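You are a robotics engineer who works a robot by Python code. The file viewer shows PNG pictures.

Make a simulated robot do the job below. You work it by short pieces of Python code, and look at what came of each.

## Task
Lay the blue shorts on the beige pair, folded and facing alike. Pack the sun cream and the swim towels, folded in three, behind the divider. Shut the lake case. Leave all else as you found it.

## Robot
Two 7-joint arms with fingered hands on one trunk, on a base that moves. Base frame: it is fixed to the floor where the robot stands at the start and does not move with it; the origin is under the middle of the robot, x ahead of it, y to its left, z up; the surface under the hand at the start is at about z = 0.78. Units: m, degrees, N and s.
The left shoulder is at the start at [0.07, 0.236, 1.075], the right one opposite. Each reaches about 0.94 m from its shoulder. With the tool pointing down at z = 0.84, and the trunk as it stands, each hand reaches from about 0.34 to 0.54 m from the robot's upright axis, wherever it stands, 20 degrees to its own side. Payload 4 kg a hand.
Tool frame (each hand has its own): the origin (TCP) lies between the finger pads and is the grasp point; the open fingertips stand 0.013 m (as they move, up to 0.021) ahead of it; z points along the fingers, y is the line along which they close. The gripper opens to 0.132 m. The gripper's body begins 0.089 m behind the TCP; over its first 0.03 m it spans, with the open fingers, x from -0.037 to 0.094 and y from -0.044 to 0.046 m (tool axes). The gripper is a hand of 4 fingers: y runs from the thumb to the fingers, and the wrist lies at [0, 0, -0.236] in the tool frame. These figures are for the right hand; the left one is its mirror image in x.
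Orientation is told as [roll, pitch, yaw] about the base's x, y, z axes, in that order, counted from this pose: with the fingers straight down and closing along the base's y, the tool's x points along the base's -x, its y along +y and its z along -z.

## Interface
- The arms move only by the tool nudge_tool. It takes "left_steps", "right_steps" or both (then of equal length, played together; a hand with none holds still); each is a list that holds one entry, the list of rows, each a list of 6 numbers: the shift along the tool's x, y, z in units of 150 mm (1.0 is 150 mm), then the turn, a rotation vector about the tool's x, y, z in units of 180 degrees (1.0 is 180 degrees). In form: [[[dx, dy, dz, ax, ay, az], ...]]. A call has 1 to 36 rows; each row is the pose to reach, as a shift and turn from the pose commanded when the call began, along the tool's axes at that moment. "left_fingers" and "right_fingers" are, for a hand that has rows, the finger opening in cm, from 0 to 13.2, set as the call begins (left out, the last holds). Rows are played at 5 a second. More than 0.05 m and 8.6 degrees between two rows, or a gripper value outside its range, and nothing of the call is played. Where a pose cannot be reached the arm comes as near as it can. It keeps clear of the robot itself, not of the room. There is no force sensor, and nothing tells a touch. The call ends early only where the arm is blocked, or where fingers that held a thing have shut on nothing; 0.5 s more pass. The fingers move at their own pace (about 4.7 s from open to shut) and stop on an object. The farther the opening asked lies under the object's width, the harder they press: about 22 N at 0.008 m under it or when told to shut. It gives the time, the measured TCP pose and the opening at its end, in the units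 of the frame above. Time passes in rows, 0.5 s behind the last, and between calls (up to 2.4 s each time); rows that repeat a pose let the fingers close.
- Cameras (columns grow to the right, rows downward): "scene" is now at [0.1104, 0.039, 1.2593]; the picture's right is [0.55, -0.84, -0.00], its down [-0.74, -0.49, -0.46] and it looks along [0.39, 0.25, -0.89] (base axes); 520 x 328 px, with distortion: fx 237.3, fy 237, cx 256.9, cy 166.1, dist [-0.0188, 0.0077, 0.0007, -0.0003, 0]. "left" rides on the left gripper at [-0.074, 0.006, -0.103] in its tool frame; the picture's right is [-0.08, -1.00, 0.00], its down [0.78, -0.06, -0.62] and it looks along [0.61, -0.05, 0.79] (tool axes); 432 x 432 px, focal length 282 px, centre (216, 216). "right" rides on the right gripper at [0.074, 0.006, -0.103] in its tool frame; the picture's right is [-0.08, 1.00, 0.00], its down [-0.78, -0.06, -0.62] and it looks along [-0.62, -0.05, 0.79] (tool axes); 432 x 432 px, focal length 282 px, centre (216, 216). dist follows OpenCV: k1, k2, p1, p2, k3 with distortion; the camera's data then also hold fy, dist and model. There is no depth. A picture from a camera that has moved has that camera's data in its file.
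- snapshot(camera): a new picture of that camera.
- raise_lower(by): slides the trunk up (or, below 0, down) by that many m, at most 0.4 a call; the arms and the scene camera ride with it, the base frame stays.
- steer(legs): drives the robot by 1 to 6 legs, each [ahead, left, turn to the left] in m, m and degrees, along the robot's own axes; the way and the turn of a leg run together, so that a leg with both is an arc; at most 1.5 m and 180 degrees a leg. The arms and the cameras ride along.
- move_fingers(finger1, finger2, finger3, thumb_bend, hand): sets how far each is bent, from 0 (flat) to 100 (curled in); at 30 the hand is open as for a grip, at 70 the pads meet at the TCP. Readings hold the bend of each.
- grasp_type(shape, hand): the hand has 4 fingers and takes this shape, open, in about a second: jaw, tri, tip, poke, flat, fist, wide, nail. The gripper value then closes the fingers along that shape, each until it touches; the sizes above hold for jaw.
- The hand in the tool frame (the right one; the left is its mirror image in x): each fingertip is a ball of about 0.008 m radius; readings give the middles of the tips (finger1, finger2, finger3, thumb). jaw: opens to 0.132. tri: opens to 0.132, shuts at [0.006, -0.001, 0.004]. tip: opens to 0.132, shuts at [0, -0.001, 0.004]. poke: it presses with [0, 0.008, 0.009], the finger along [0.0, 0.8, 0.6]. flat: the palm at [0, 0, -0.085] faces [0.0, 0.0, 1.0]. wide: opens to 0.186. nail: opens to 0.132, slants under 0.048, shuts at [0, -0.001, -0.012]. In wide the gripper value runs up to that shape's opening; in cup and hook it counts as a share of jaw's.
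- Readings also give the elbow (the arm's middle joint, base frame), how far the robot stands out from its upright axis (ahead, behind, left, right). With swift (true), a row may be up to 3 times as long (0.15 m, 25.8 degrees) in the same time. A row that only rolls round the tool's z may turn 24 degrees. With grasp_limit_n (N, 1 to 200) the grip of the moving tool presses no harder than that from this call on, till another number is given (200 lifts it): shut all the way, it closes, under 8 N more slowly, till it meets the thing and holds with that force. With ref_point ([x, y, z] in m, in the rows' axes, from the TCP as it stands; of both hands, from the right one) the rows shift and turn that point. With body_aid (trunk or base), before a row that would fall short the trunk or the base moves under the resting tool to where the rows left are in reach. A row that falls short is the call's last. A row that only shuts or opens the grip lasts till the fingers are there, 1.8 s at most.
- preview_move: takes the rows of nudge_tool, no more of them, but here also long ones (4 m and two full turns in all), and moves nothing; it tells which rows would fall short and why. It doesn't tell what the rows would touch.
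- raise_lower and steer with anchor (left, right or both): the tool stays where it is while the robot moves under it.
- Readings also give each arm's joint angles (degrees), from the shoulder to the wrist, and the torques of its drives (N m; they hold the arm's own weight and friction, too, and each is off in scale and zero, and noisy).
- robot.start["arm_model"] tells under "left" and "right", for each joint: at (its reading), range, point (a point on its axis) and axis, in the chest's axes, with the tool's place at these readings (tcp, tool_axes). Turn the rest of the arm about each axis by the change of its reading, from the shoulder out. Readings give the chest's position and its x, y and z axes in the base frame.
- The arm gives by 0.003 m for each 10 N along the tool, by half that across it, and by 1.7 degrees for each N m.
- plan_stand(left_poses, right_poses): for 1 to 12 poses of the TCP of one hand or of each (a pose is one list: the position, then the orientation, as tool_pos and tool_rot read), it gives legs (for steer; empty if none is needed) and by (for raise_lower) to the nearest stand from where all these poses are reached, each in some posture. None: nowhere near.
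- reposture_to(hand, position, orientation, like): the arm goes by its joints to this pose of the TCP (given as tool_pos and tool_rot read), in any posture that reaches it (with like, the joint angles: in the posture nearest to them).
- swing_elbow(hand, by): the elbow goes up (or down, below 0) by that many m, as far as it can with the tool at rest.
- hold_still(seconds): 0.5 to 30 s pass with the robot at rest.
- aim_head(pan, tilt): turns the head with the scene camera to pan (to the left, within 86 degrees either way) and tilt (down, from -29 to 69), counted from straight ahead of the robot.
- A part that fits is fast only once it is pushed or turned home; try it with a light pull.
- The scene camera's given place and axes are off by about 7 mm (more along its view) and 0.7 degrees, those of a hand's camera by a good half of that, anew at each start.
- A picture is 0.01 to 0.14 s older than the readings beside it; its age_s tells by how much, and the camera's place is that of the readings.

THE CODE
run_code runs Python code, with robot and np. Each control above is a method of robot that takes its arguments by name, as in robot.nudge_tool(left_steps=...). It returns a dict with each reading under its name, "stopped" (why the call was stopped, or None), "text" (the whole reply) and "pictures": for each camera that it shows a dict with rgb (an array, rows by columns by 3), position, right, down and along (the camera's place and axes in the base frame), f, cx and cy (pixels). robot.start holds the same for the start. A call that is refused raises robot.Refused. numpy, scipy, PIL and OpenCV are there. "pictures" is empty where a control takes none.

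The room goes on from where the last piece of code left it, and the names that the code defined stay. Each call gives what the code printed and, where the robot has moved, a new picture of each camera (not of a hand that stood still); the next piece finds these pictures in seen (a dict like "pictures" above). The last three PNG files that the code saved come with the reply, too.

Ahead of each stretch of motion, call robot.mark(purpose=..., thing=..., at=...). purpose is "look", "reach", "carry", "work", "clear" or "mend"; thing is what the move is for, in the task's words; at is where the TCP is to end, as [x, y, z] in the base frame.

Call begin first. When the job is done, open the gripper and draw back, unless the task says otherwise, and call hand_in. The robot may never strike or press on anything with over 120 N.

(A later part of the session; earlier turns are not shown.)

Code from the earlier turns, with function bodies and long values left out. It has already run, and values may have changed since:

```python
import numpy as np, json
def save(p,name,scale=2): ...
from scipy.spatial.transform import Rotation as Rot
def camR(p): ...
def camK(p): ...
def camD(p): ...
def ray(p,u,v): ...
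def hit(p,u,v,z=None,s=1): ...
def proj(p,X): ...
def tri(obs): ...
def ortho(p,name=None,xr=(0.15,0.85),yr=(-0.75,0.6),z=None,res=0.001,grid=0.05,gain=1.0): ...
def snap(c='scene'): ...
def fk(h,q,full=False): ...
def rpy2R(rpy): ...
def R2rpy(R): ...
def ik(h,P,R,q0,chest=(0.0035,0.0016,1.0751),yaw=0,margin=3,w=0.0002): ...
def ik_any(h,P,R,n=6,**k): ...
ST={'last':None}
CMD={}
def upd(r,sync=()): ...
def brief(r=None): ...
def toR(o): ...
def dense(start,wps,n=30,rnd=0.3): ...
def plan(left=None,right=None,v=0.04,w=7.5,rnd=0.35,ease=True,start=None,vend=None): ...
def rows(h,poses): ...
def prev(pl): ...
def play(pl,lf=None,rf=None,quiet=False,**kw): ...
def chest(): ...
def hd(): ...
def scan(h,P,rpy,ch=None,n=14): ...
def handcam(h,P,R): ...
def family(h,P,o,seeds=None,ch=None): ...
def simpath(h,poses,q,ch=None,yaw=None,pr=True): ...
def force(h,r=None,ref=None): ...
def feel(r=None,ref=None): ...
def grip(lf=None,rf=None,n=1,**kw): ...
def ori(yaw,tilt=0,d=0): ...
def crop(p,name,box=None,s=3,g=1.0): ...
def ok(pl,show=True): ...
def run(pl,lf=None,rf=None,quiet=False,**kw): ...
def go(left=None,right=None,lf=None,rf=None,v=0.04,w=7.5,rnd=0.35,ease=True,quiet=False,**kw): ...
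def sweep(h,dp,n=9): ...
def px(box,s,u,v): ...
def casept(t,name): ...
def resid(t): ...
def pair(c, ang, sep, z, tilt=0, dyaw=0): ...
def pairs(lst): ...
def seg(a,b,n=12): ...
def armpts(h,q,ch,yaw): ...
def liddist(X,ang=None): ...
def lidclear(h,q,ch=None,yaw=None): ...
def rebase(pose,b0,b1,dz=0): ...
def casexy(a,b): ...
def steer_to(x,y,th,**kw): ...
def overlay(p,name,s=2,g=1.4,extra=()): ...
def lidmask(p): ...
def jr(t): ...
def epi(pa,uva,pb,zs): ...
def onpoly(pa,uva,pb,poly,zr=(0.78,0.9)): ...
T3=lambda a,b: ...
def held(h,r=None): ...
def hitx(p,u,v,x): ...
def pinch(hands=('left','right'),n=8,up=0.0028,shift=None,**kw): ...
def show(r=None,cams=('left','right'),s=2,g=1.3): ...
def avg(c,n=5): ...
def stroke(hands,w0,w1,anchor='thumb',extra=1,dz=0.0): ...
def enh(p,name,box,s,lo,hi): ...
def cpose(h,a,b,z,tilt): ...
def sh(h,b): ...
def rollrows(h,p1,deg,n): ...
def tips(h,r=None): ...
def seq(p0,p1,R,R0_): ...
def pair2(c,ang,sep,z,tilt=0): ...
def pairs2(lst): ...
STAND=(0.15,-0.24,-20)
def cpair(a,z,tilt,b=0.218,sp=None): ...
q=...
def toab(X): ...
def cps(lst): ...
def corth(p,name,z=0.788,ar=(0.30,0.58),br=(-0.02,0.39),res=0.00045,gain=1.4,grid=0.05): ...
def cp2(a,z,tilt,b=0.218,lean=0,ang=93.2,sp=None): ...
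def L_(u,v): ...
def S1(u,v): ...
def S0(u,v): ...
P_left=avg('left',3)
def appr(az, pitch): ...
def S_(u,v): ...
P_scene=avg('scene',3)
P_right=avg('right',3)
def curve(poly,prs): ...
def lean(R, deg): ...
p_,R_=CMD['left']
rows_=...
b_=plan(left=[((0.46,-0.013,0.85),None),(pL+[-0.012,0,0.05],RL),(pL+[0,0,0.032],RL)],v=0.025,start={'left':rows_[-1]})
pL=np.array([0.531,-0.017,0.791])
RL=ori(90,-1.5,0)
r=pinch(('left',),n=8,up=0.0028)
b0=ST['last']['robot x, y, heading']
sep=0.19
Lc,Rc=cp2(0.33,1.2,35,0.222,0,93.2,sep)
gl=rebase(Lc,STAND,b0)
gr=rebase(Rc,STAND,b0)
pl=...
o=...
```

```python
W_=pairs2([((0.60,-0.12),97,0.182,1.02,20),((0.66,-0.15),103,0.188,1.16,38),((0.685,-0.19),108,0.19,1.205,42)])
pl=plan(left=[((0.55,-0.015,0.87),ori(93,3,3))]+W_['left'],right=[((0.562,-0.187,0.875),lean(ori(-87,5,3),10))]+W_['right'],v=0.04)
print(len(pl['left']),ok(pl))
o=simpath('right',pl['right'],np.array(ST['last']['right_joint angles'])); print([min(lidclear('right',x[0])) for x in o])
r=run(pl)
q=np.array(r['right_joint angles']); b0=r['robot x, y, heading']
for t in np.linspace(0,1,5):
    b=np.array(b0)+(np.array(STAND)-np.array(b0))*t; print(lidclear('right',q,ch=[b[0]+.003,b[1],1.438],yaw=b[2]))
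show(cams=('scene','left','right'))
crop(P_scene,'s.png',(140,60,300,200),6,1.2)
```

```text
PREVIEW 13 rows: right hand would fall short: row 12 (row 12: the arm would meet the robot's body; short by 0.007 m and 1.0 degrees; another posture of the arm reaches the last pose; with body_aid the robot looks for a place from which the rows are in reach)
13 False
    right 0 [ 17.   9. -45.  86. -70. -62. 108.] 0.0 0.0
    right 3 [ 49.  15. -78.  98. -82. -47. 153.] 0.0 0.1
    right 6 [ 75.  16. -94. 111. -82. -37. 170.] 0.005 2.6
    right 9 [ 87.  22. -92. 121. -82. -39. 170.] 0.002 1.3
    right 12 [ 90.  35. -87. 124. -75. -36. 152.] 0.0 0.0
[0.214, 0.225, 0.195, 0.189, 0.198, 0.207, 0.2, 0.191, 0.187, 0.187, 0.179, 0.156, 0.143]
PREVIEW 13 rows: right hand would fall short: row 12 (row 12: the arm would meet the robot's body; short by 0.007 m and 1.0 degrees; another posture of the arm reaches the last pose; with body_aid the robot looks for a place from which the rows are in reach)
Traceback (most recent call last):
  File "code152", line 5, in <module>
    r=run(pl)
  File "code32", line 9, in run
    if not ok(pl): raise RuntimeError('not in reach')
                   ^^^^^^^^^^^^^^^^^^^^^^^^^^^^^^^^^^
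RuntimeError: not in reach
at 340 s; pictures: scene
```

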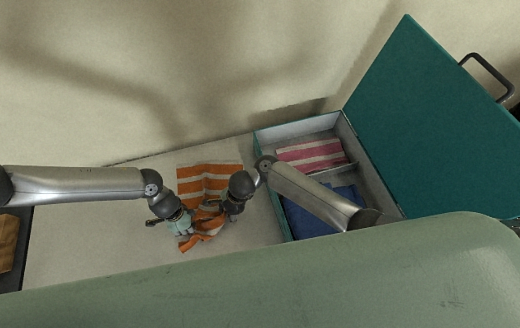

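```python
def p2l(c,ang,sp,z,tilt,ln):
    L,Rr=pair2(c,ang,sp,z,tilt); ax=np.array([np.cos(np.radians(ang-90)),np.sin(np.radians(ang-90)),0])
    return L,(Rr[0],Rot.from_rotvec(ax*np.radians(ln)).as_matrix()@Rr[1])
def p2ls(lst):
    a=[p2l(*x) for x in lst]; return dict(left=[x[0] for x in a],right=[x[1] for x in a])
W_=p2ls([((0.565,-0.10),93,0.172,0.875,6,12),((0.645,-0.12),97,0.182,1.02,26,10),((0.715,-0.15),103,0.188,1.15,44,8),((0.74,-0.185),108,0.19,1.2,50,6)])
pl=plan(**W_,v=0.04); print(len(pl['left']),ok(pl))
o=simpath('right',pl['right'],np.array(ST['last']['right_joint angles'])); print([min(lidclear('right',x[0])) for x in o])
print([toab(rebase(pl[h][-1],b0,STAND)[0]) for h in pl])
```

```text
14 True
    right 0 [ 17.  10. -46.  86. -68. -61. 107.] 0.0 0.0
    right 3 [ 27.  13. -50.  94. -82. -60. 129.] 0.0 0.1
    right 6 [ 47.  20. -65. 106. -82. -54. 146.] 0.0 0.0
    right 9 [ 54.  25. -62. 113. -81. -55. 143.] 0.0 0.0
    right 13 [ 58.  35. -54. 117. -69. -49. 122.] 0.0 0.0
[0.211, 0.217, 0.222, 0.196, 0.178, 0.167, 0.159, 0.152, 0.145, 0.137, 0.128, 0.114, 0.098, 0.089]
[array([ 0.4437, -0.0334,  1.2   ]), array([0.4367, 0.1564, 1.2   ])]
at 340 s; pictures: scene
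```

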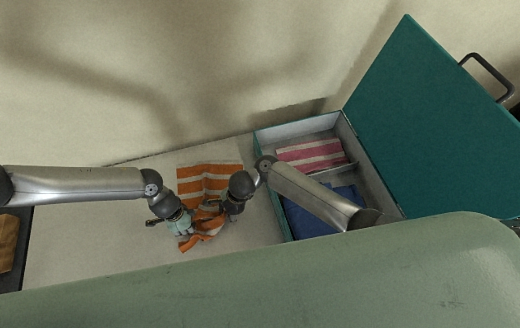

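```python
robot.mark(purpose='carry',thing='orange swim towel',at=[0.74,-0.185,1.2])
r=run(pl)
q=np.array(r['right_joint angles']); b0=r['robot x, y, heading']
for t in np.linspace(0,1,5):
    b=np.array(b0)+(np.array(STAND)-np.array(b0))*t; print(lidclear('right',q,ch=[b[0]+.003,b[1],1.438],yaw=b[2]))
show(cams=('scene','left','right'))
crop(P_scene,'s.png',(140,60,300,200),6,1.2)
```

```text
t 343.8 stopped None base [0.1617, -0.2032, -3.2] chest [0.1644, -0.2021, 1.438]
  left [0.7099, -0.0984, 1.201] [-50.0, -0.3, 107.9] w 0.0 q [128.7, -2.2, -133.0, 127.4, -73.6, -22.6, 54.5] elb [0.5229, -0.02, 1.638]
  right [0.769, -0.2798, 1.2005] [50.3, 6.4, -71.9] w 0.0 q [67.7, 39.8, -67.2, 118.8, -61.3, -45.2, 126.4] elb [0.4751, -0.6528, 1.341]
[0.083, 0.095, 0.333, 0.377, 0.496]
[0.06, 0.072, 0.295, 0.338, 0.451]
[0.042, 0.054, 0.26, 0.3, 0.406]
[0.029, 0.041, 0.226, 0.262, 0.362]
[0.022, 0.034, 0.195, 0.218, 0.319]
at 345 s; pictures: scene, right, left, l.png, r.png, s.png
```

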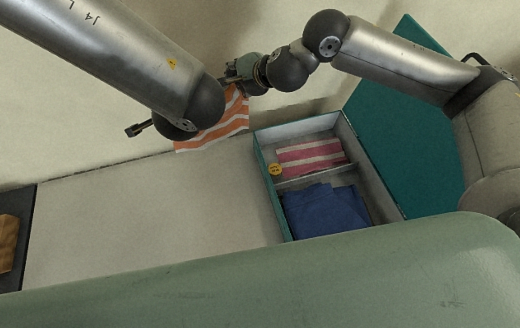

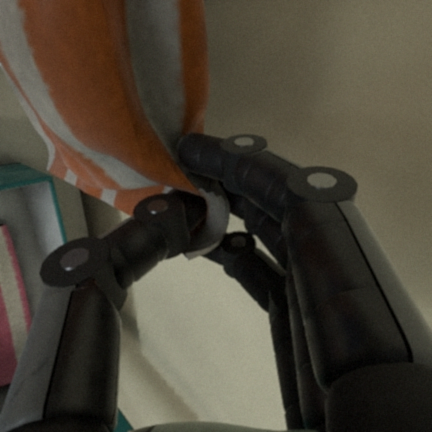

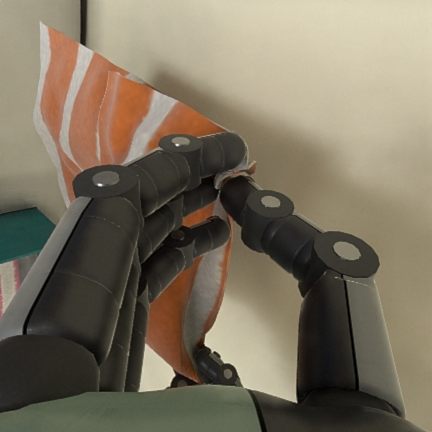

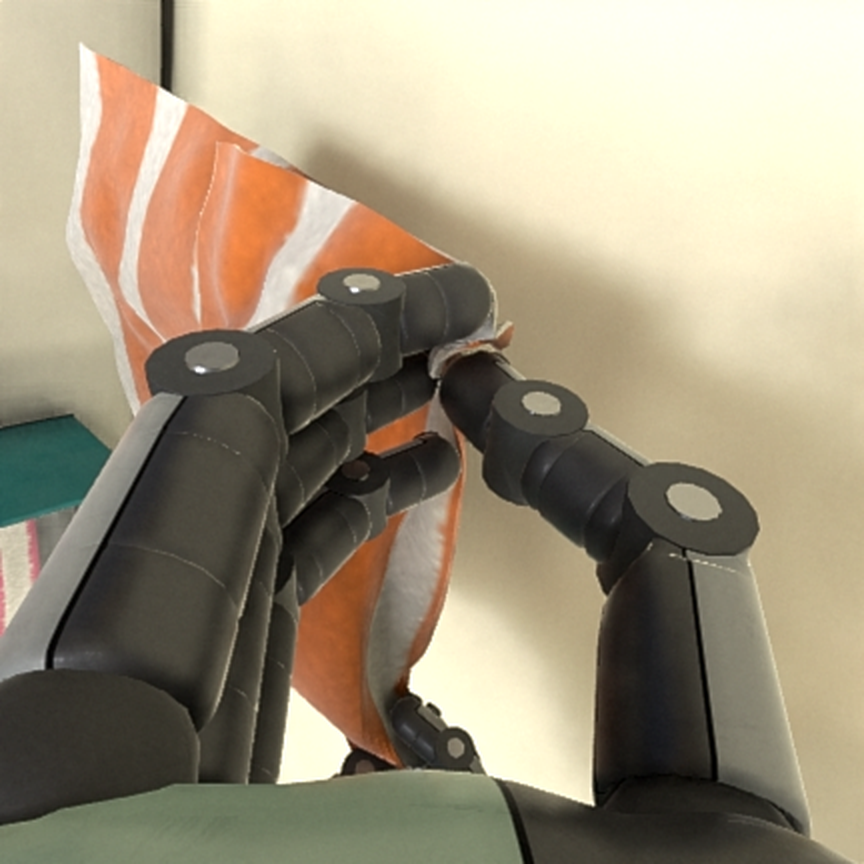

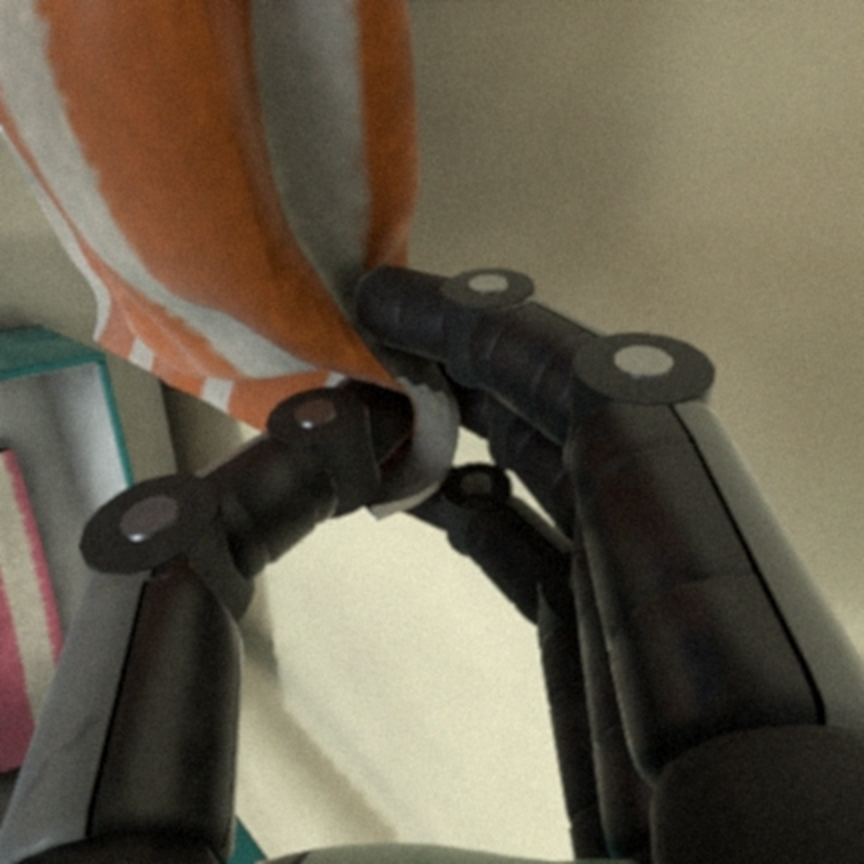

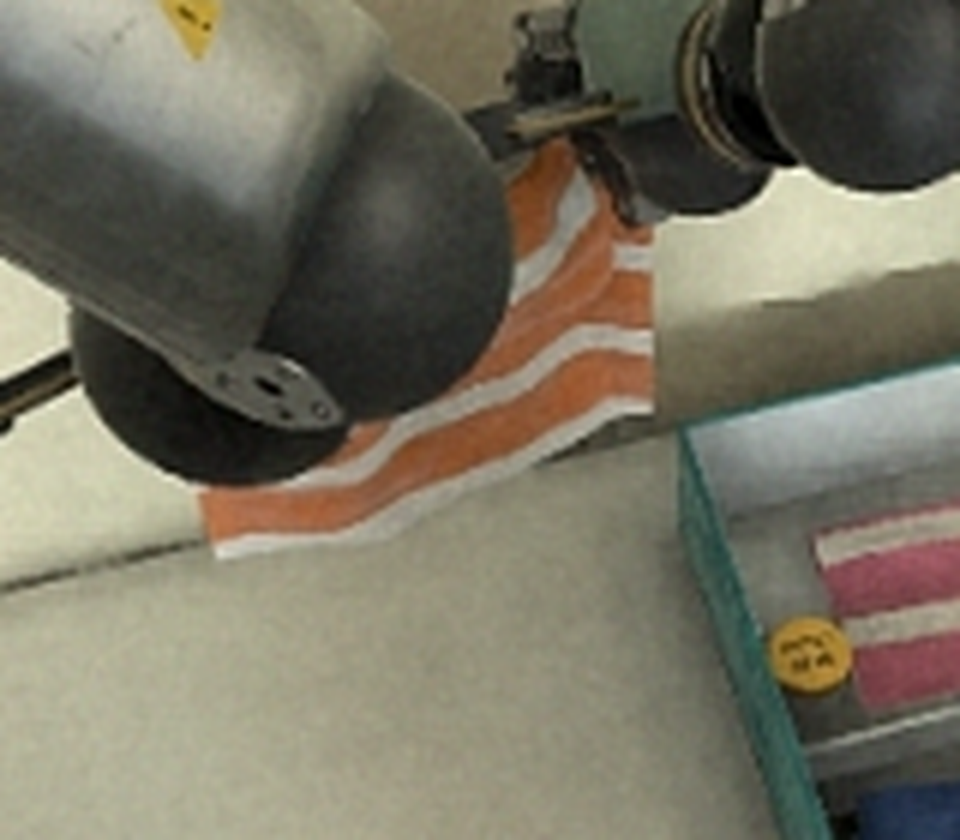

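```python
sep=0.199
Lc,Rc=cp2(0.33,1.205,33,0.222,0,93.2,sep)
gl=rebase(Lc,STAND,b0); gr=rebase(Rc,STAND,b0)
pl=plan(left=[gl],right=[gr],v=0.03); print(len(pl['left']),ok(pl))
o=simpath('right',pl['right'],np.array(ST['last']['right_joint angles'])); print([min(lidclear('right',x[0])) for x in o])
print([ (fk('right',x[0],True)[2][3]).round(2).tolist() for x in o])
X,e=tri([(P_left,81,45,2),(P_scene,140+217.5/6-.5,60+558.5/6-.5)]); print(X.round(3),np.round(e,4))
X,e=tri([(P_right,95,337,2),(P_scene,140+653.5/6-.5,60+412.5/6-.5)]); print(X.round(3),np.round(e,4))
```

```text
8 True
    right 0 [ 69.  40. -67. 118. -64. -43. 127.] 0.0 0.0
    right 1 [ 69.  43. -66. 119. -67. -39. 128.] 0.0 0.0
    right 3 [ 71.  50. -64. 120. -71. -31. 126.] 0.0 0.0
    right 5 [ 73.  56. -63. 120. -75. -23. 122.] 0.0 0.0
    right 7 [ 73.  60. -62. 118. -77. -18. 118.] 0.0 0.0
[0.085, 0.079, 0.075, 0.073, 0.074, 0.076, 0.078, 0.08]
[[0.34, -0.44, -0.09], [0.33, -0.46, -0.08], [0.31, -0.47, -0.07], [0.3, -0.49, -0.07], [0.29, -0.5, -0.06], [0.28, -0.51, -0.05], [0.27, -0.52, -0.05], [0.26, -0.52, -0.04]]
[ 0.762 -0.039  0.912] [0.0019 0.0019]
[ 0.791 -0.307  0.935] [0.0008 0.0008]
at 345 s; pictures: scene
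```

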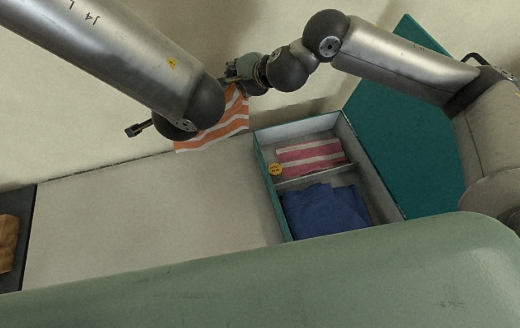

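```python
Lc,Rc=cp2(0.33,1.215,33,0.222,0,93.2,sep)
gl=rebase(Lc,STAND,b0); gr=rebase(Rc,STAND,b0)
robot.mark(purpose='carry',thing='orange swim towel to the lake case',at=list((Lc[0]+Rc[0])/2))
r=go(left=[gl],right=[gr],v=0.03)
q=np.array(r['right_joint angles']); cl=[]
for t in np.linspace(0,1,6):
    b=np.array(b0)+(np.array(STAND)-np.array(b0))*t; cl.append(min(lidclear('right',q,ch=[b[0]+.003,b[1],1.438],yaw=b[2])))
print(cl); assert min(cl)>0.05
r=steer_to(*STAND)
show(cams=('scene','left','right'))
crop(P_scene,'s.png',(180,70,340,220),6,1.3)
```

```text
t 348.1 stopped None base [0.1617, -0.2032, -3.1] chest [0.1643, -0.203, 1.438]
  left [0.6575, -0.2822, 1.2152] [-33.0, -0.2, 109.6] w 0.0 q [127.9, -14.6, -114.7, 103.6, -73.7, 6.0, 45.4] elb [0.5029, -0.098, 1.6301]
  right [0.7256, -0.4702, 1.215] [33.1, -0.1, -70.1] w 0.0 q [80.8, 61.9, -69.1, 119.5, -75.1, -15.6, 120.2] elb [0.3901, -0.7408, 1.419]
[0.1, 0.097, 0.096, 0.096, 0.098, 0.068]
t 350.3 stopped None base [0.1487, -0.2407, -19.8] chest [0.1501, -0.2422, 1.4379]
  left [0.5993, -0.4606, 1.2156] [-33.0, -0.3, 92.9] w 0.0 q [127.9, -14.6, -114.7, 103.5, -73.7, 6.0, 45.4] elb [0.5059, -0.2381, 1.63]
  right [0.6105, -0.6599, 1.2149] [33.2, 0.0, -86.9] w 0.0 q [80.8, 62.0, -69.1, 119.5, -75.0, -15.6, 120.1] elb [0.2121, -0.8221, 1.4191]
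at 353 s; pictures: scene, right, left, l.png, r.png, s.png
```

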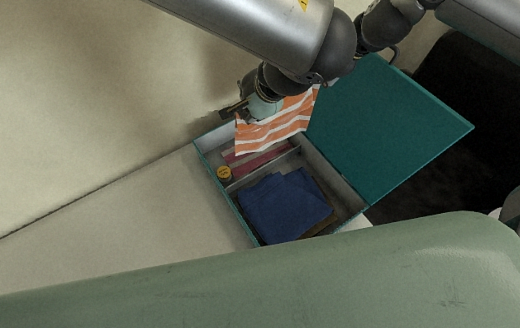

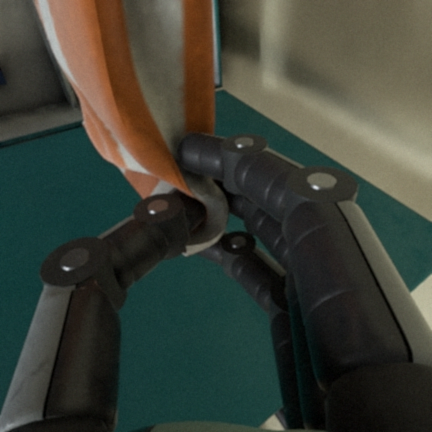

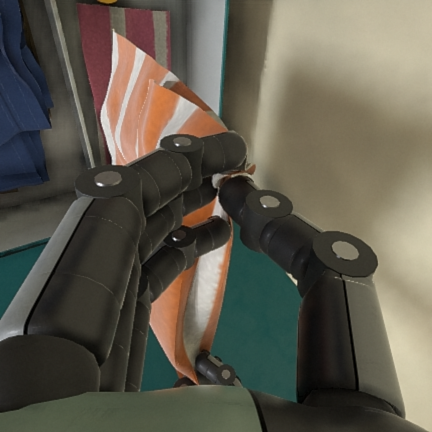

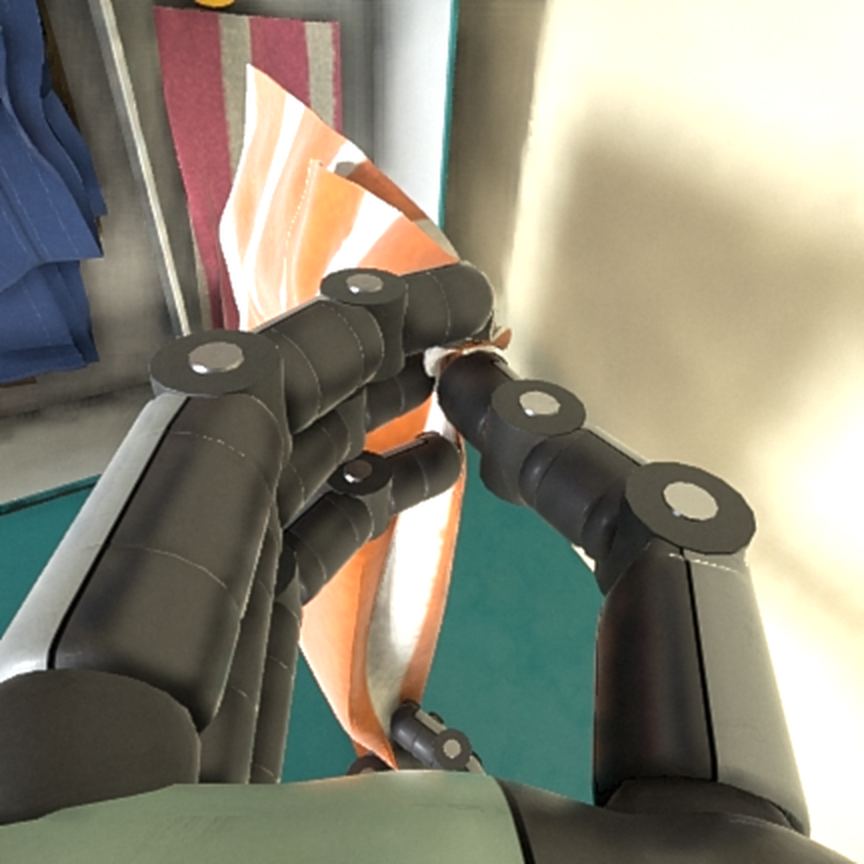

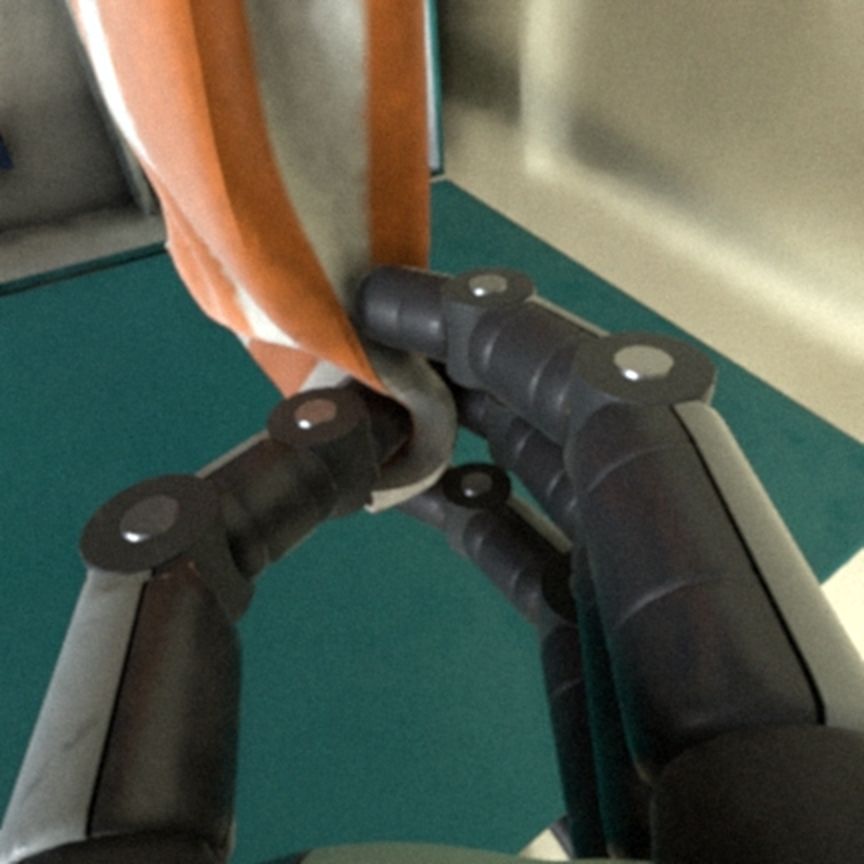

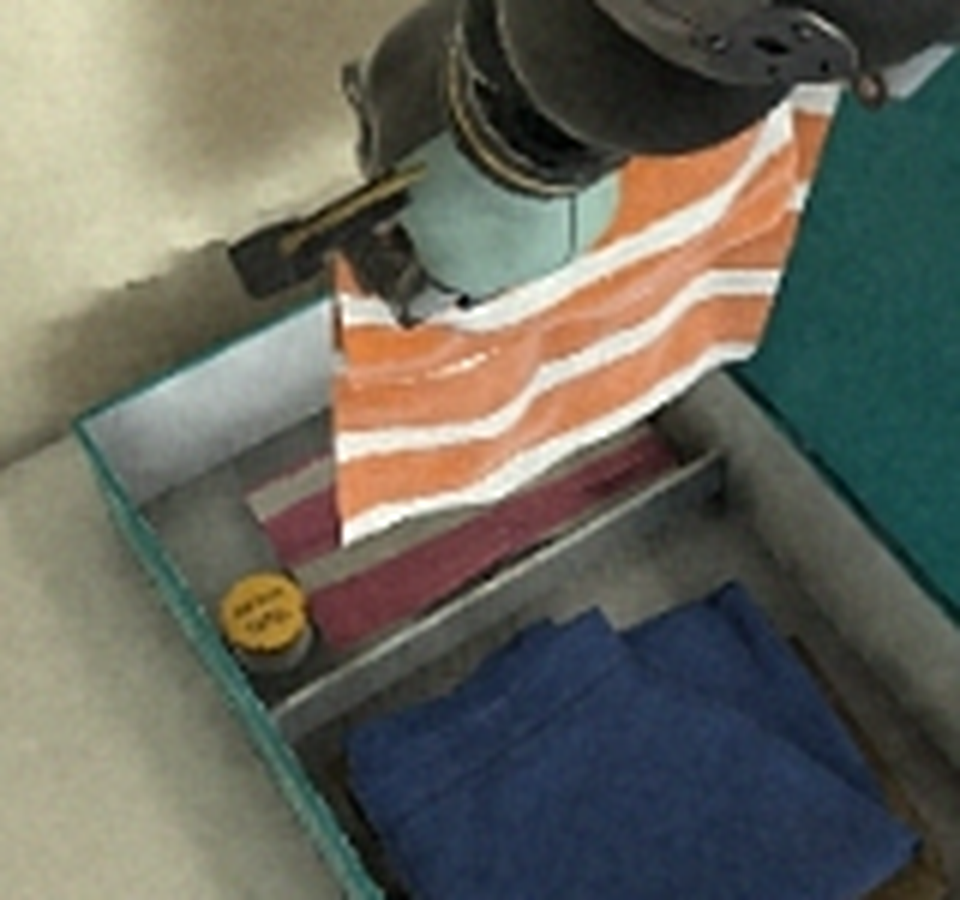

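```python
def S_(u,v): return (P_scene,180+(u+.5)/6-.5,70+(v+.5)/6-.5)
for nm,obs in dict(BL=[S_(343,547),(P_left,249,65,2)],BR=[S_(755,353),(P_right,165,243,2)],SL=[S_(343,383),(P_left,313,159,2)]).items():
    X,e=tri(obs); print(nm,toab(X),np.round(e,4))
print('BR by height',toab(hit(*S_(755,353),0.955)))
print('TCP',toab(CMD['left'][0]),toab(CMD['right'][0]))
print('jar',toab(hit(*S_(265,612),0.823)),'pink corners',toab(hit(*S_(245,497),0.79)),toab(hit(*S_(333,648),0.79)))
pl2=plan(**cps([(0.335,1.13,29,0.219,2),(0.352,1.07,25,0.219,4),(0.505,0.915,25,0.219,6),(0.398,0.835,10,0.219,7)]),rnd=0.1)
o=simpath('right',pl2['right'],np.array(ST['last']['right_joint angles']))
for x in o: print(lidclear('right',x[0]),round(x[1],4))
```

```text
BL [0.4203 0.1087 0.8171] [0.0089 0.0089]
BR [0.3155 0.3426 0.9713] [0.0012 0.0012]
SL [0.3702 0.1095 1.0553] [0.0006 0.0006]
BR by height [0.3242 0.3517 0.955 ]
TCP [0.3271 0.1252 1.2156] [0.3271 0.3248 1.2149]
jar [0.3989 0.0499 0.823 ] pink corners [0.4996 0.0861 0.79  ] [0.3689 0.0786 0.79  ]
    right 0 [ 79.  60. -71. 118. -74. -18. 119.] 0.0 0.0
    right 3 [ 72.  52. -78. 107. -68. -27. 113.] 0.0 0.0
    right 6 [ 68.  39. -83.  84. -56. -28. 100.] 0.0 0.0
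    right 9 [ 65.  20. -88.  51. -44. -20.  86.] 0.0 0.0
    right 13 [ 60.  20. -91.  49. -53. -21.  90.] 0.0 0.0
[0.106, 0.111, 0.125, 0.066, 0.167] 0.0
[0.09, 0.093, 0.09, 0.063, 0.165] 0.0
[0.071, 0.074, 0.083, 0.061, 0.162] 0.0
[0.051, 0.058, 0.076, 0.056, 0.158] 0.0
[0.033, 0.042, 0.066, 0.052, 0.153] 0.0
[0.021, 0.031, 0.061, 0.048, 0.149] 0.0
[0.013, 0.024, 0.058, 0.044, 0.145] 0.0
[0.014, 0.025, 0.056, 0.039, 0.141] 0.0
[0.026, 0.037, 0.056, 0.035, 0.136] 0.0001
[0.05, 0.058, 0.058, 0.031, 0.132] 0.0001
[0.05, 0.057, 0.057, 0.028, 0.129] 0.0
[0.049, 0.056, 0.056, 0.025, 0.126] 0.0
[0.05, 0.055, 0.055, 0.022, 0.123] 0.0
[0.051, 0.054, 0.054, 0.02, 0.121] 0.0
at 353 s; pictures: none, as the robot has not moved
```

```python
r=robot.swing_elbow(hand='right',by=0.055); upd(r); brief(r)
o=simpath('right',pl2['right'],np.array(ST['last']['right_joint angles']),pr=False); print([min(lidclear('right',x[0])[:3]) for x in o])
show(cams=('scene','left','right'))
crop(P_scene,'s.png',(180,70,340,220),6,1.3)
```

```text
t 354.2 stopped None base [0.1488, -0.2406, -19.8] chest [0.1512, -0.2411, 1.4392]
  left [0.6006, -0.4593, 1.2154] [-33.0, -0.2, 92.9] w 0.0 q [127.7, -14.6, -114.8, 103.4, -73.8, 5.8, 45.4] elb [0.5072, -0.238, 1.6301]
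  right [0.6118, -0.659, 1.2146] [33.2, 0.1, -86.9] w 0.0 q [100.9, 63.4, -94.9, 120.6, -64.0, -12.1, 122.6] elb [0.2039, -0.8221, 1.4719]
[0.125, 0.09, 0.086, 0.081, 0.067, 0.049, 0.043, 0.045, 0.053, 0.065, 0.064, 0.062, 0.06, 0.06]
at 355 s; pictures: scene, l.png, r.png, s.png
```

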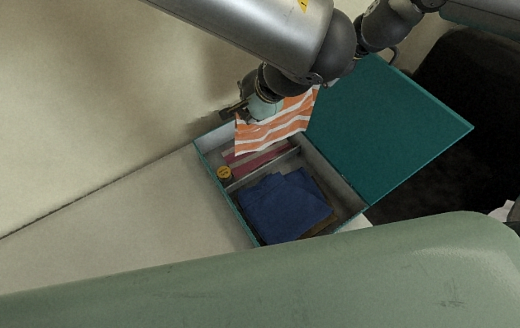

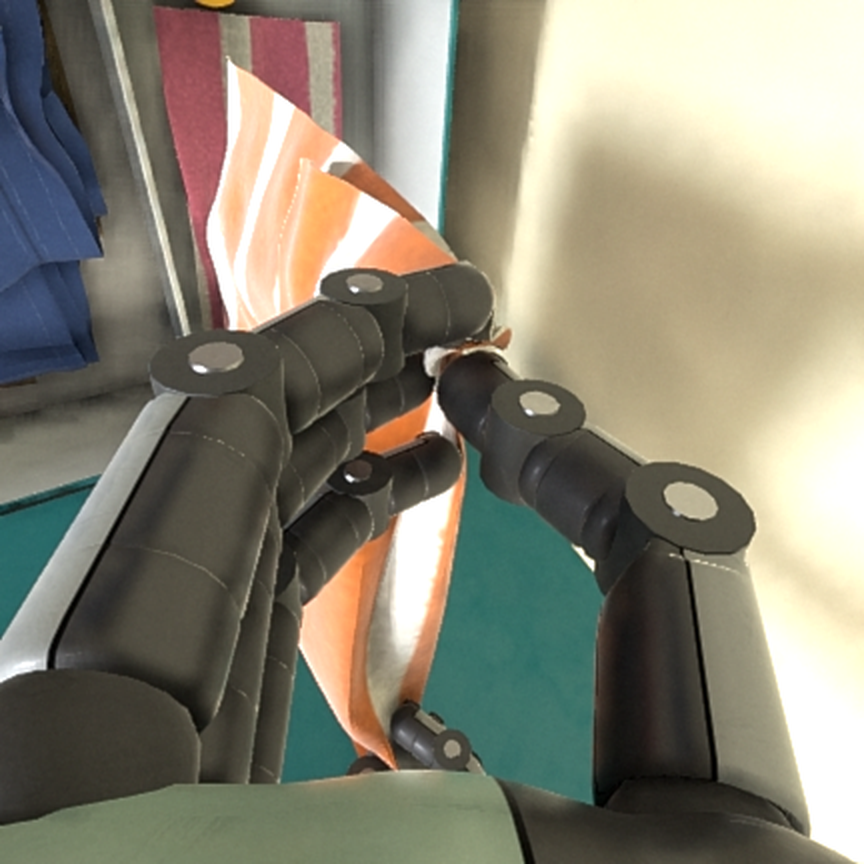

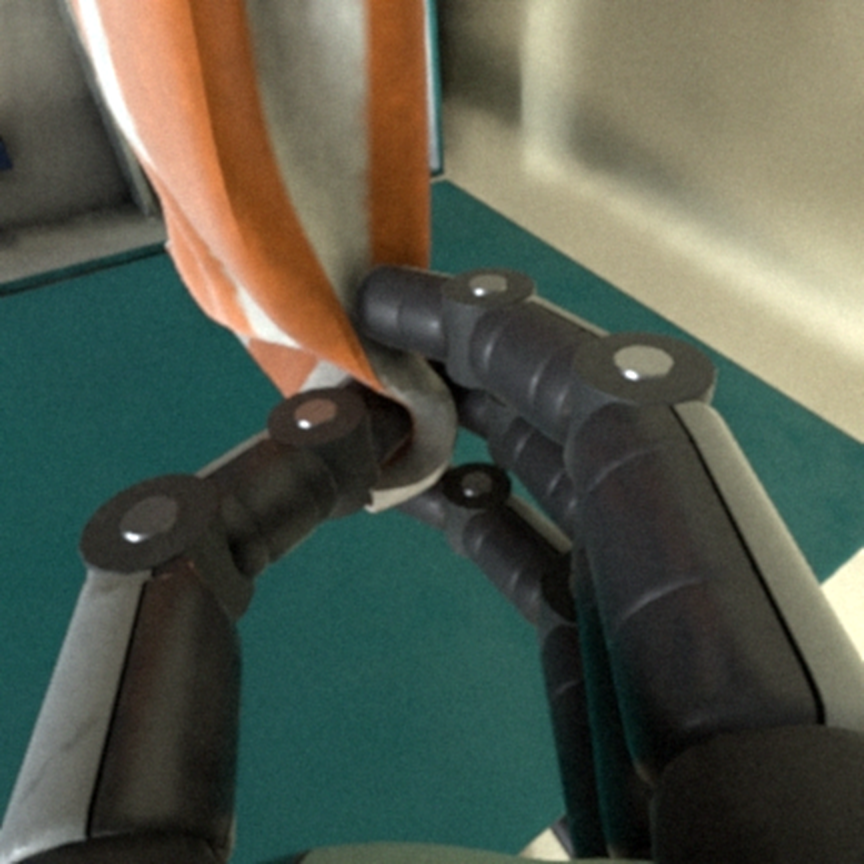

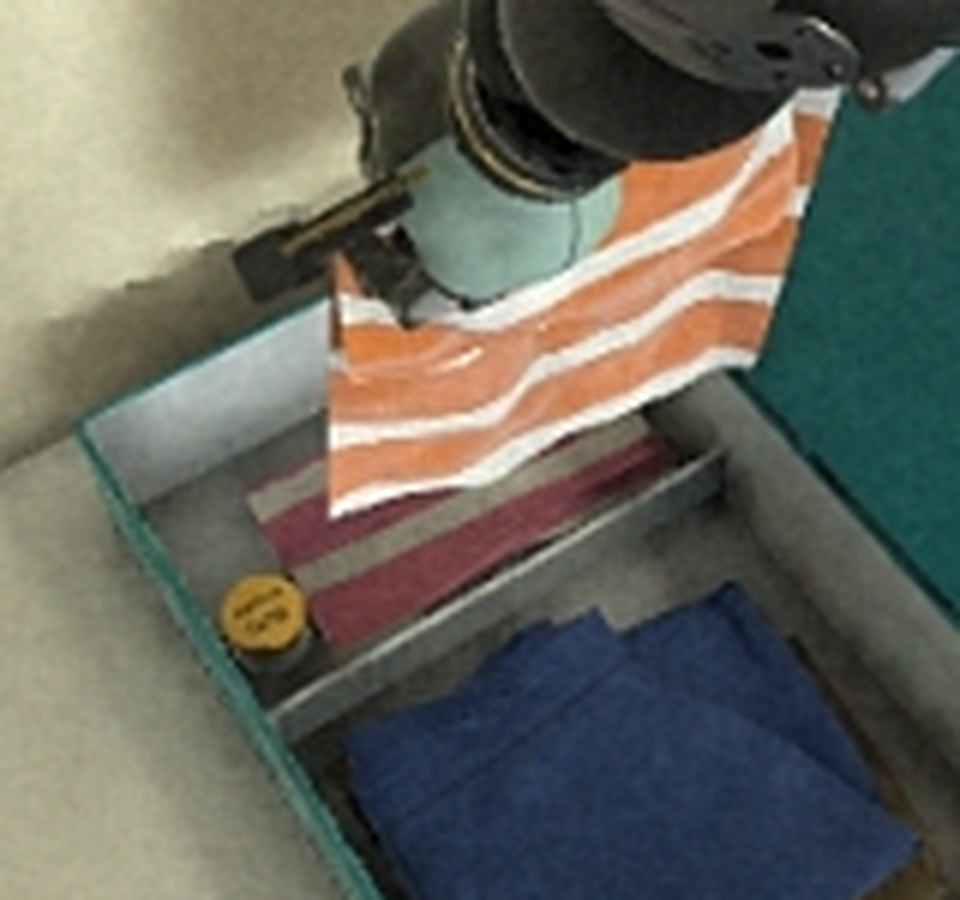

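```python
robot.mark(purpose='carry',thing='orange swim towel into the back compartment',at=list(np.r_[casexy(0.352,0.22),1.075]))
r=go(**cps([(0.338,1.135,28,0.221,2,95),(0.352,1.075,23,0.22,4,97)]),v=0.025)
print(lidclear('right',np.array(r['right_joint angles'])))
show(cams=('scene','left','right'))
crop(P_scene,'s.png',(180,90,330,220),7,1.3)
```

```text
t 356.5 stopped None base [0.1488, -0.2406, -19.8] chest [0.1522, -0.241, 1.439]
  left [0.6185, -0.4546, 1.0752] [-23.4, 0.0, 96.8] w 0.0 q [107.2, -12.3, -122.2, 93.4, -68.7, -3.1, 40.7] elb [0.5638, -0.2431, 1.5219]
  right [0.6418, -0.6516, 1.0751] [22.9, -4.1, -82.9] w 0.0 q [90.3, 49.3, -103.6, 104.5, -57.9, -17.0, 113.7] elb [0.286, -0.7959, 1.4331]
[0.111, 0.077, 0.079, 0.054, 0.155]
at 358 s; pictures: scene, right, left, l.png, r.png, s.png
```

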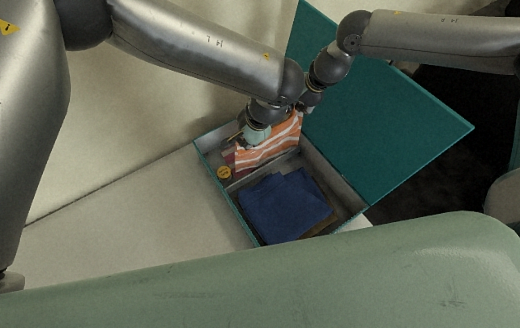

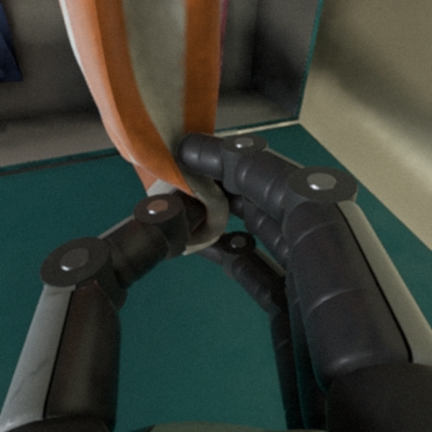

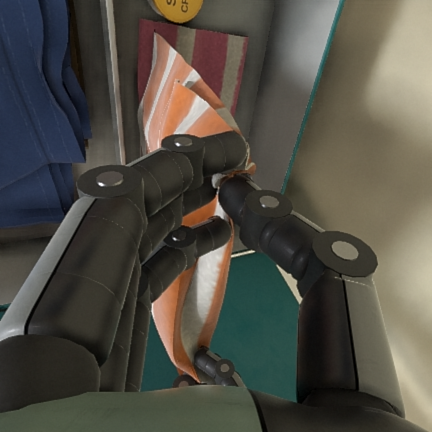

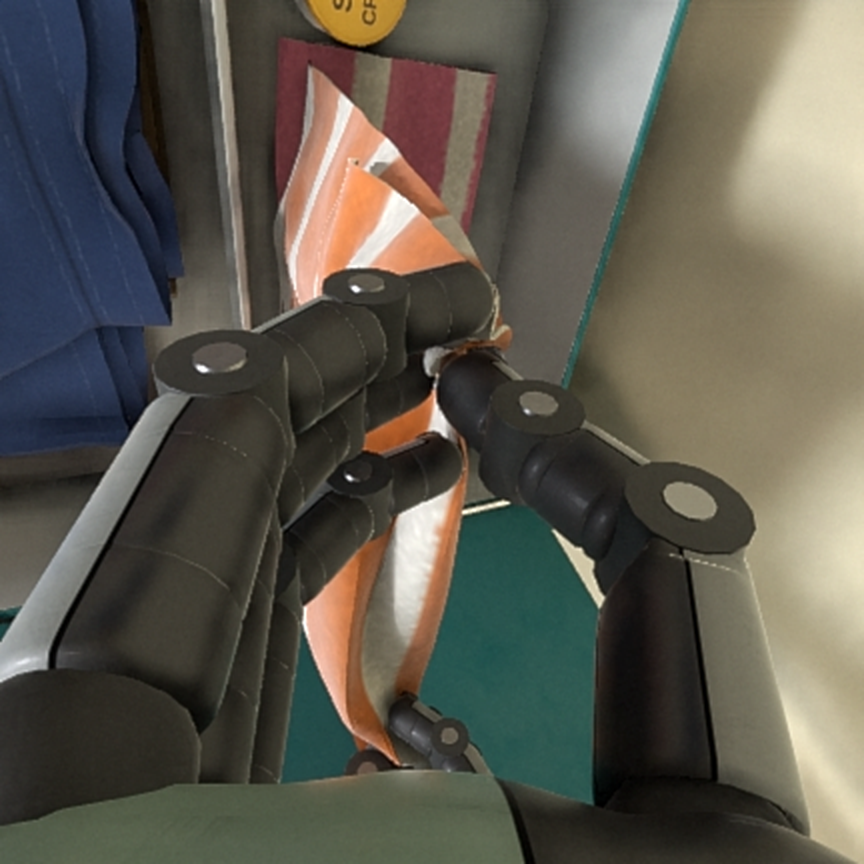

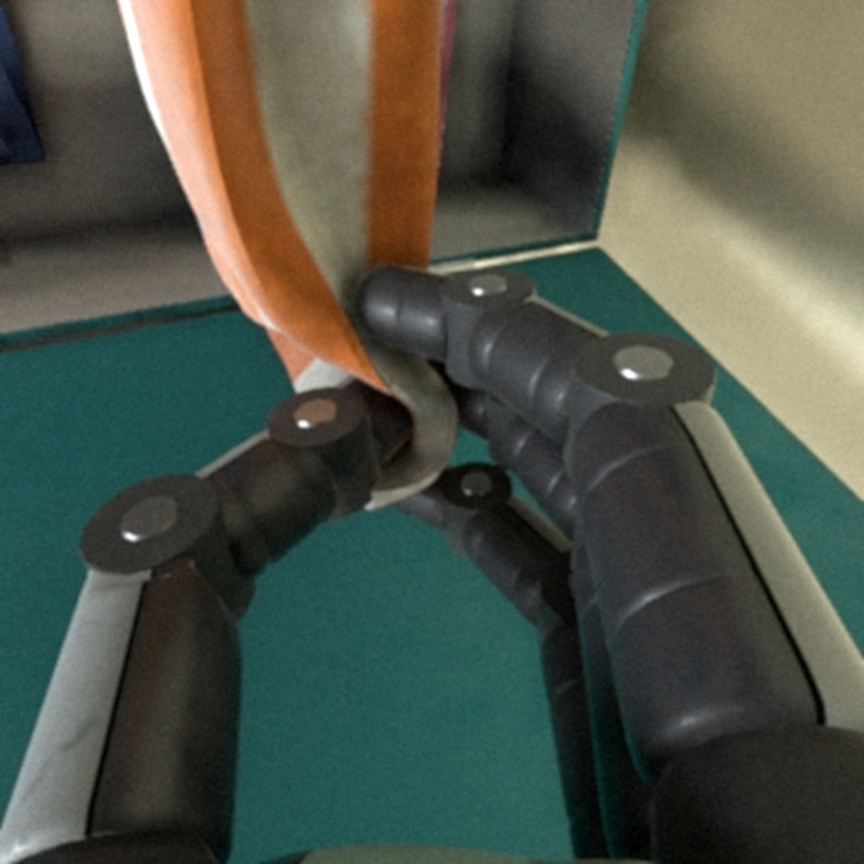

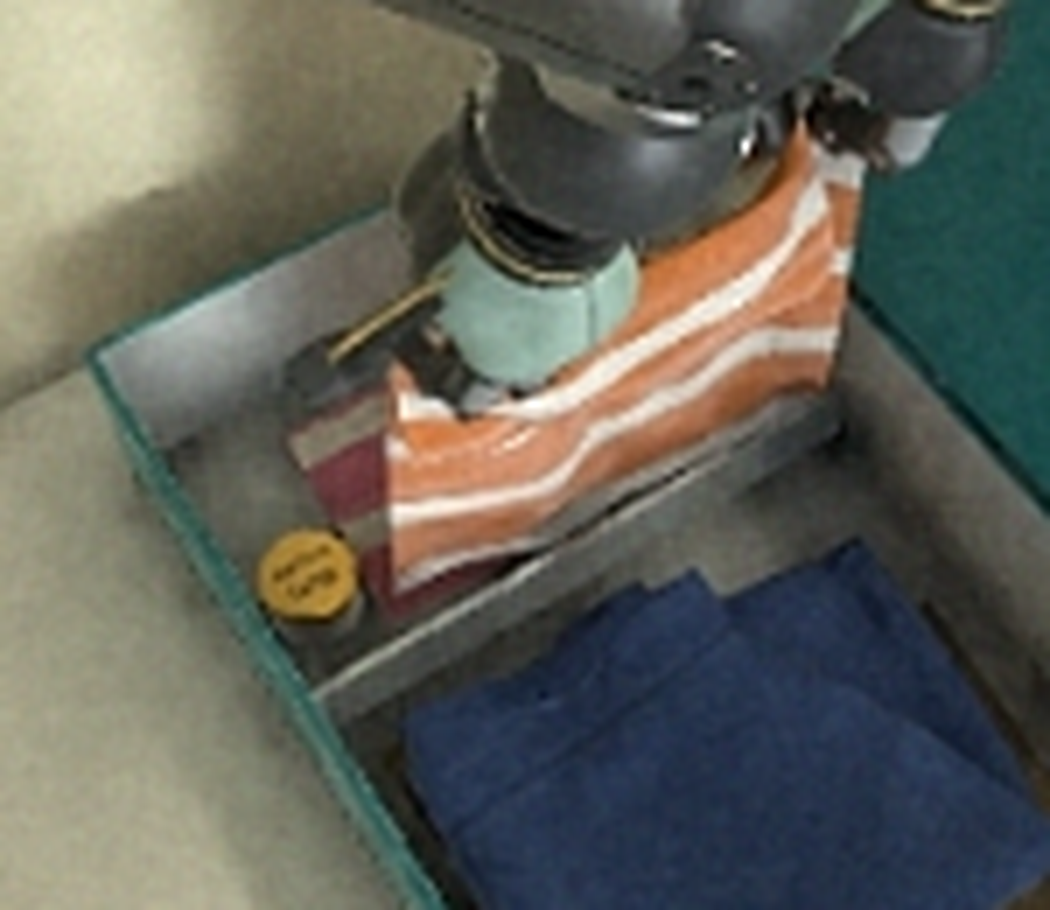

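```python
robot.mark(purpose='work',thing='orange swim towel, lay the first third',at=list(np.r_[casexy(0.50,0.217),0.925]))
r=go(**cps([(0.372,1.068,22,0.217,4,99),(0.44,0.995,23,0.217,5,97),(0.503,0.926,24,0.217,6,95.5)]),v=0.022)
print(lidclear('right',np.array(r['right_joint angles'])))
show(cams=('scene','left','right'))
corth(P_scene,'s.png',z=0.797)
```

```text
t 361.5 stopped None base [0.1488, -0.2406, -19.8] chest [0.1537, -0.2405, 1.4376]
  left [0.7719, -0.4432, 0.9254] [-23.8, 0.3, 95.3] w 0.0 q [80.3, -7.3, -124.0, 53.2, -57.8, -13.3, 1.7] elb [0.5839, -0.2169, 1.3639]
  right [0.7899, -0.641, 0.925] [23.6, -5.9, -84.3] w 0.0 q [74.6, 19.1, -107.0, 53.1, -41.2, -8.9, 98.1] elb [0.409, -0.6719, 1.34]
[0.07, 0.07, 0.066, 0.034, 0.135]
at 362 s; pictures: scene, right, left, l.png, r.png, s.png
```

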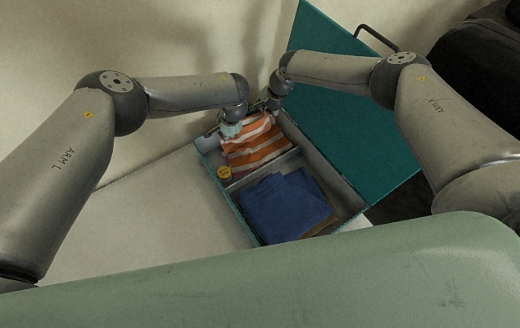

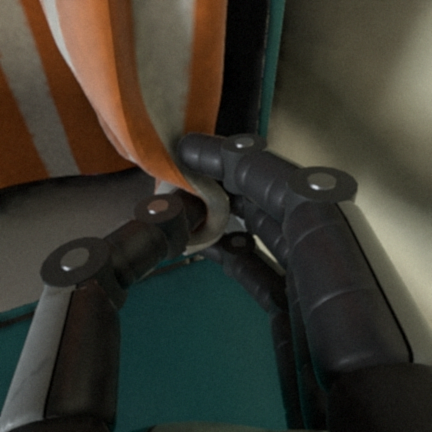

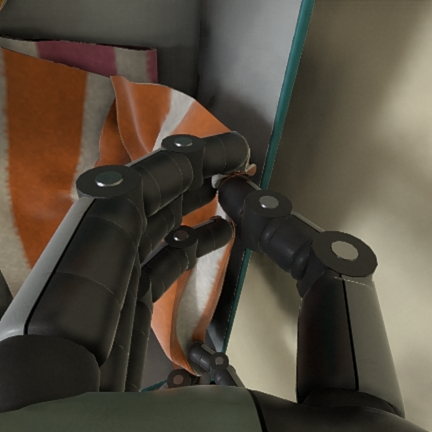

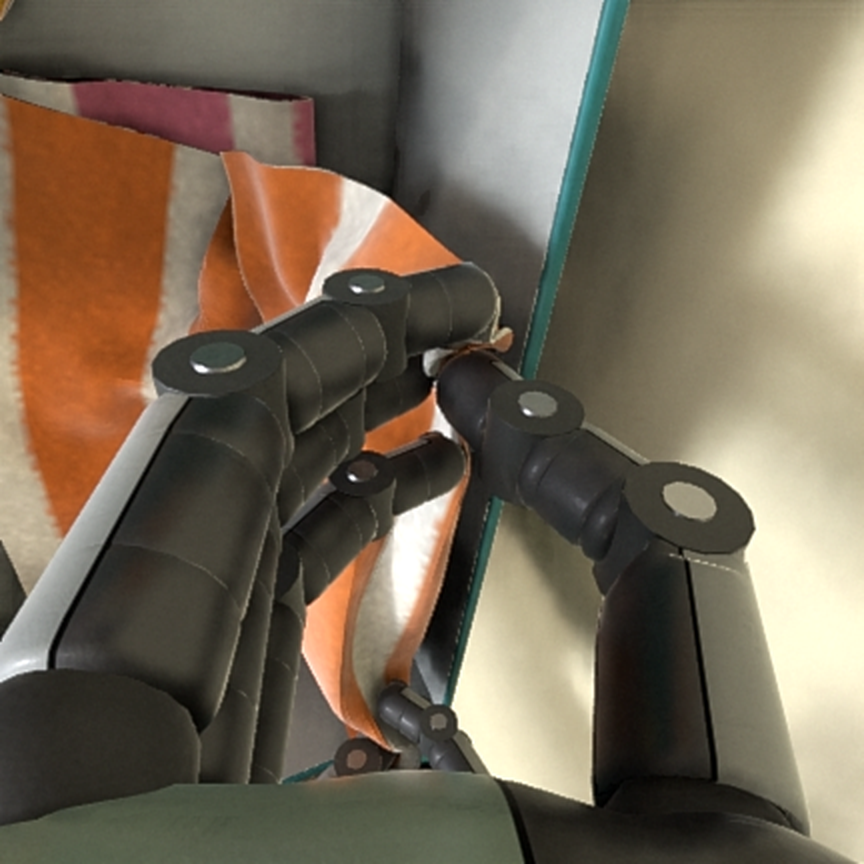

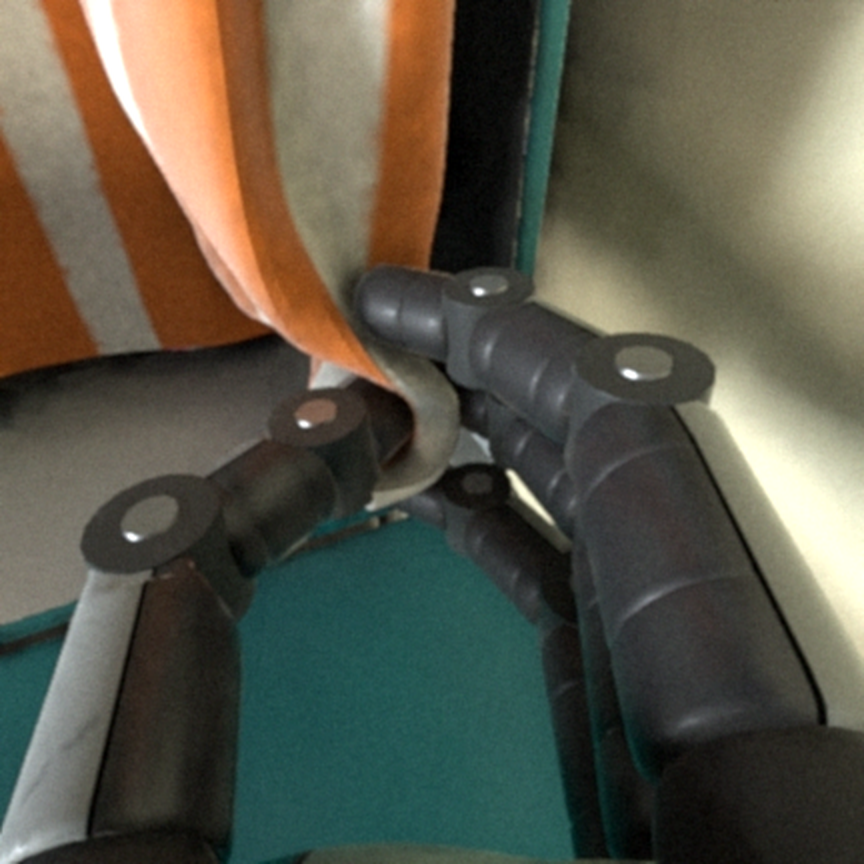

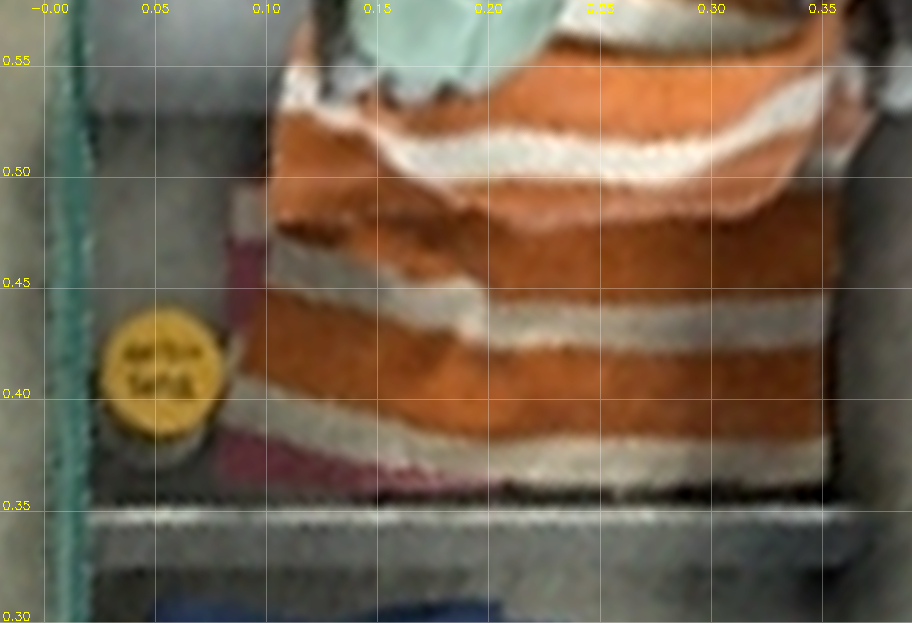

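```python
robot.mark(purpose='work',thing='orange swim towel, lay the two upper thirds',at=list(np.r_[casexy(0.394,0.214),0.836]))
sep=0.207
pl=plan(**cps([(0.504,0.944,22,0.214,6,94),(0.478,0.932,20,0.214,6,92.5),(0.435,0.882,15,0.214,7,91.5),(0.394,0.836,10,0.214,7,90.5)]),v=0.018)
r=run(pl)
print(lidclear('right',np.array(r['right_joint angles'])))
show(cams=('scene','left','right'))
crop(P_scene,'s.png',(180,90,330,220),7,1.3)
```

```text
t 364.3 stopped None base [0.1488, -0.2406, -19.8] chest [0.1531, -0.2403, 1.4381]
  left [0.6708, -0.4421, 0.835] [-9.8, 0.0, 90.3] w 0.0 q [69.9, -7.2, -121.0, 50.9, -54.6, -8.9, -6.0] elb [0.5661, -0.212, 1.3063]
  right [0.6722, -0.6489, 0.8354] [10.3, -7.0, -89.5] w 0.0 q [68.5, 21.1, -110.3, 57.2, -48.0, -12.7, 107.0] elb [0.39, -0.6781, 1.3049]
[0.049, 0.06, 0.064, 0.022, 0.123]
at 364 s; pictures: scene, right, left, l.png, r.png, s.png
```

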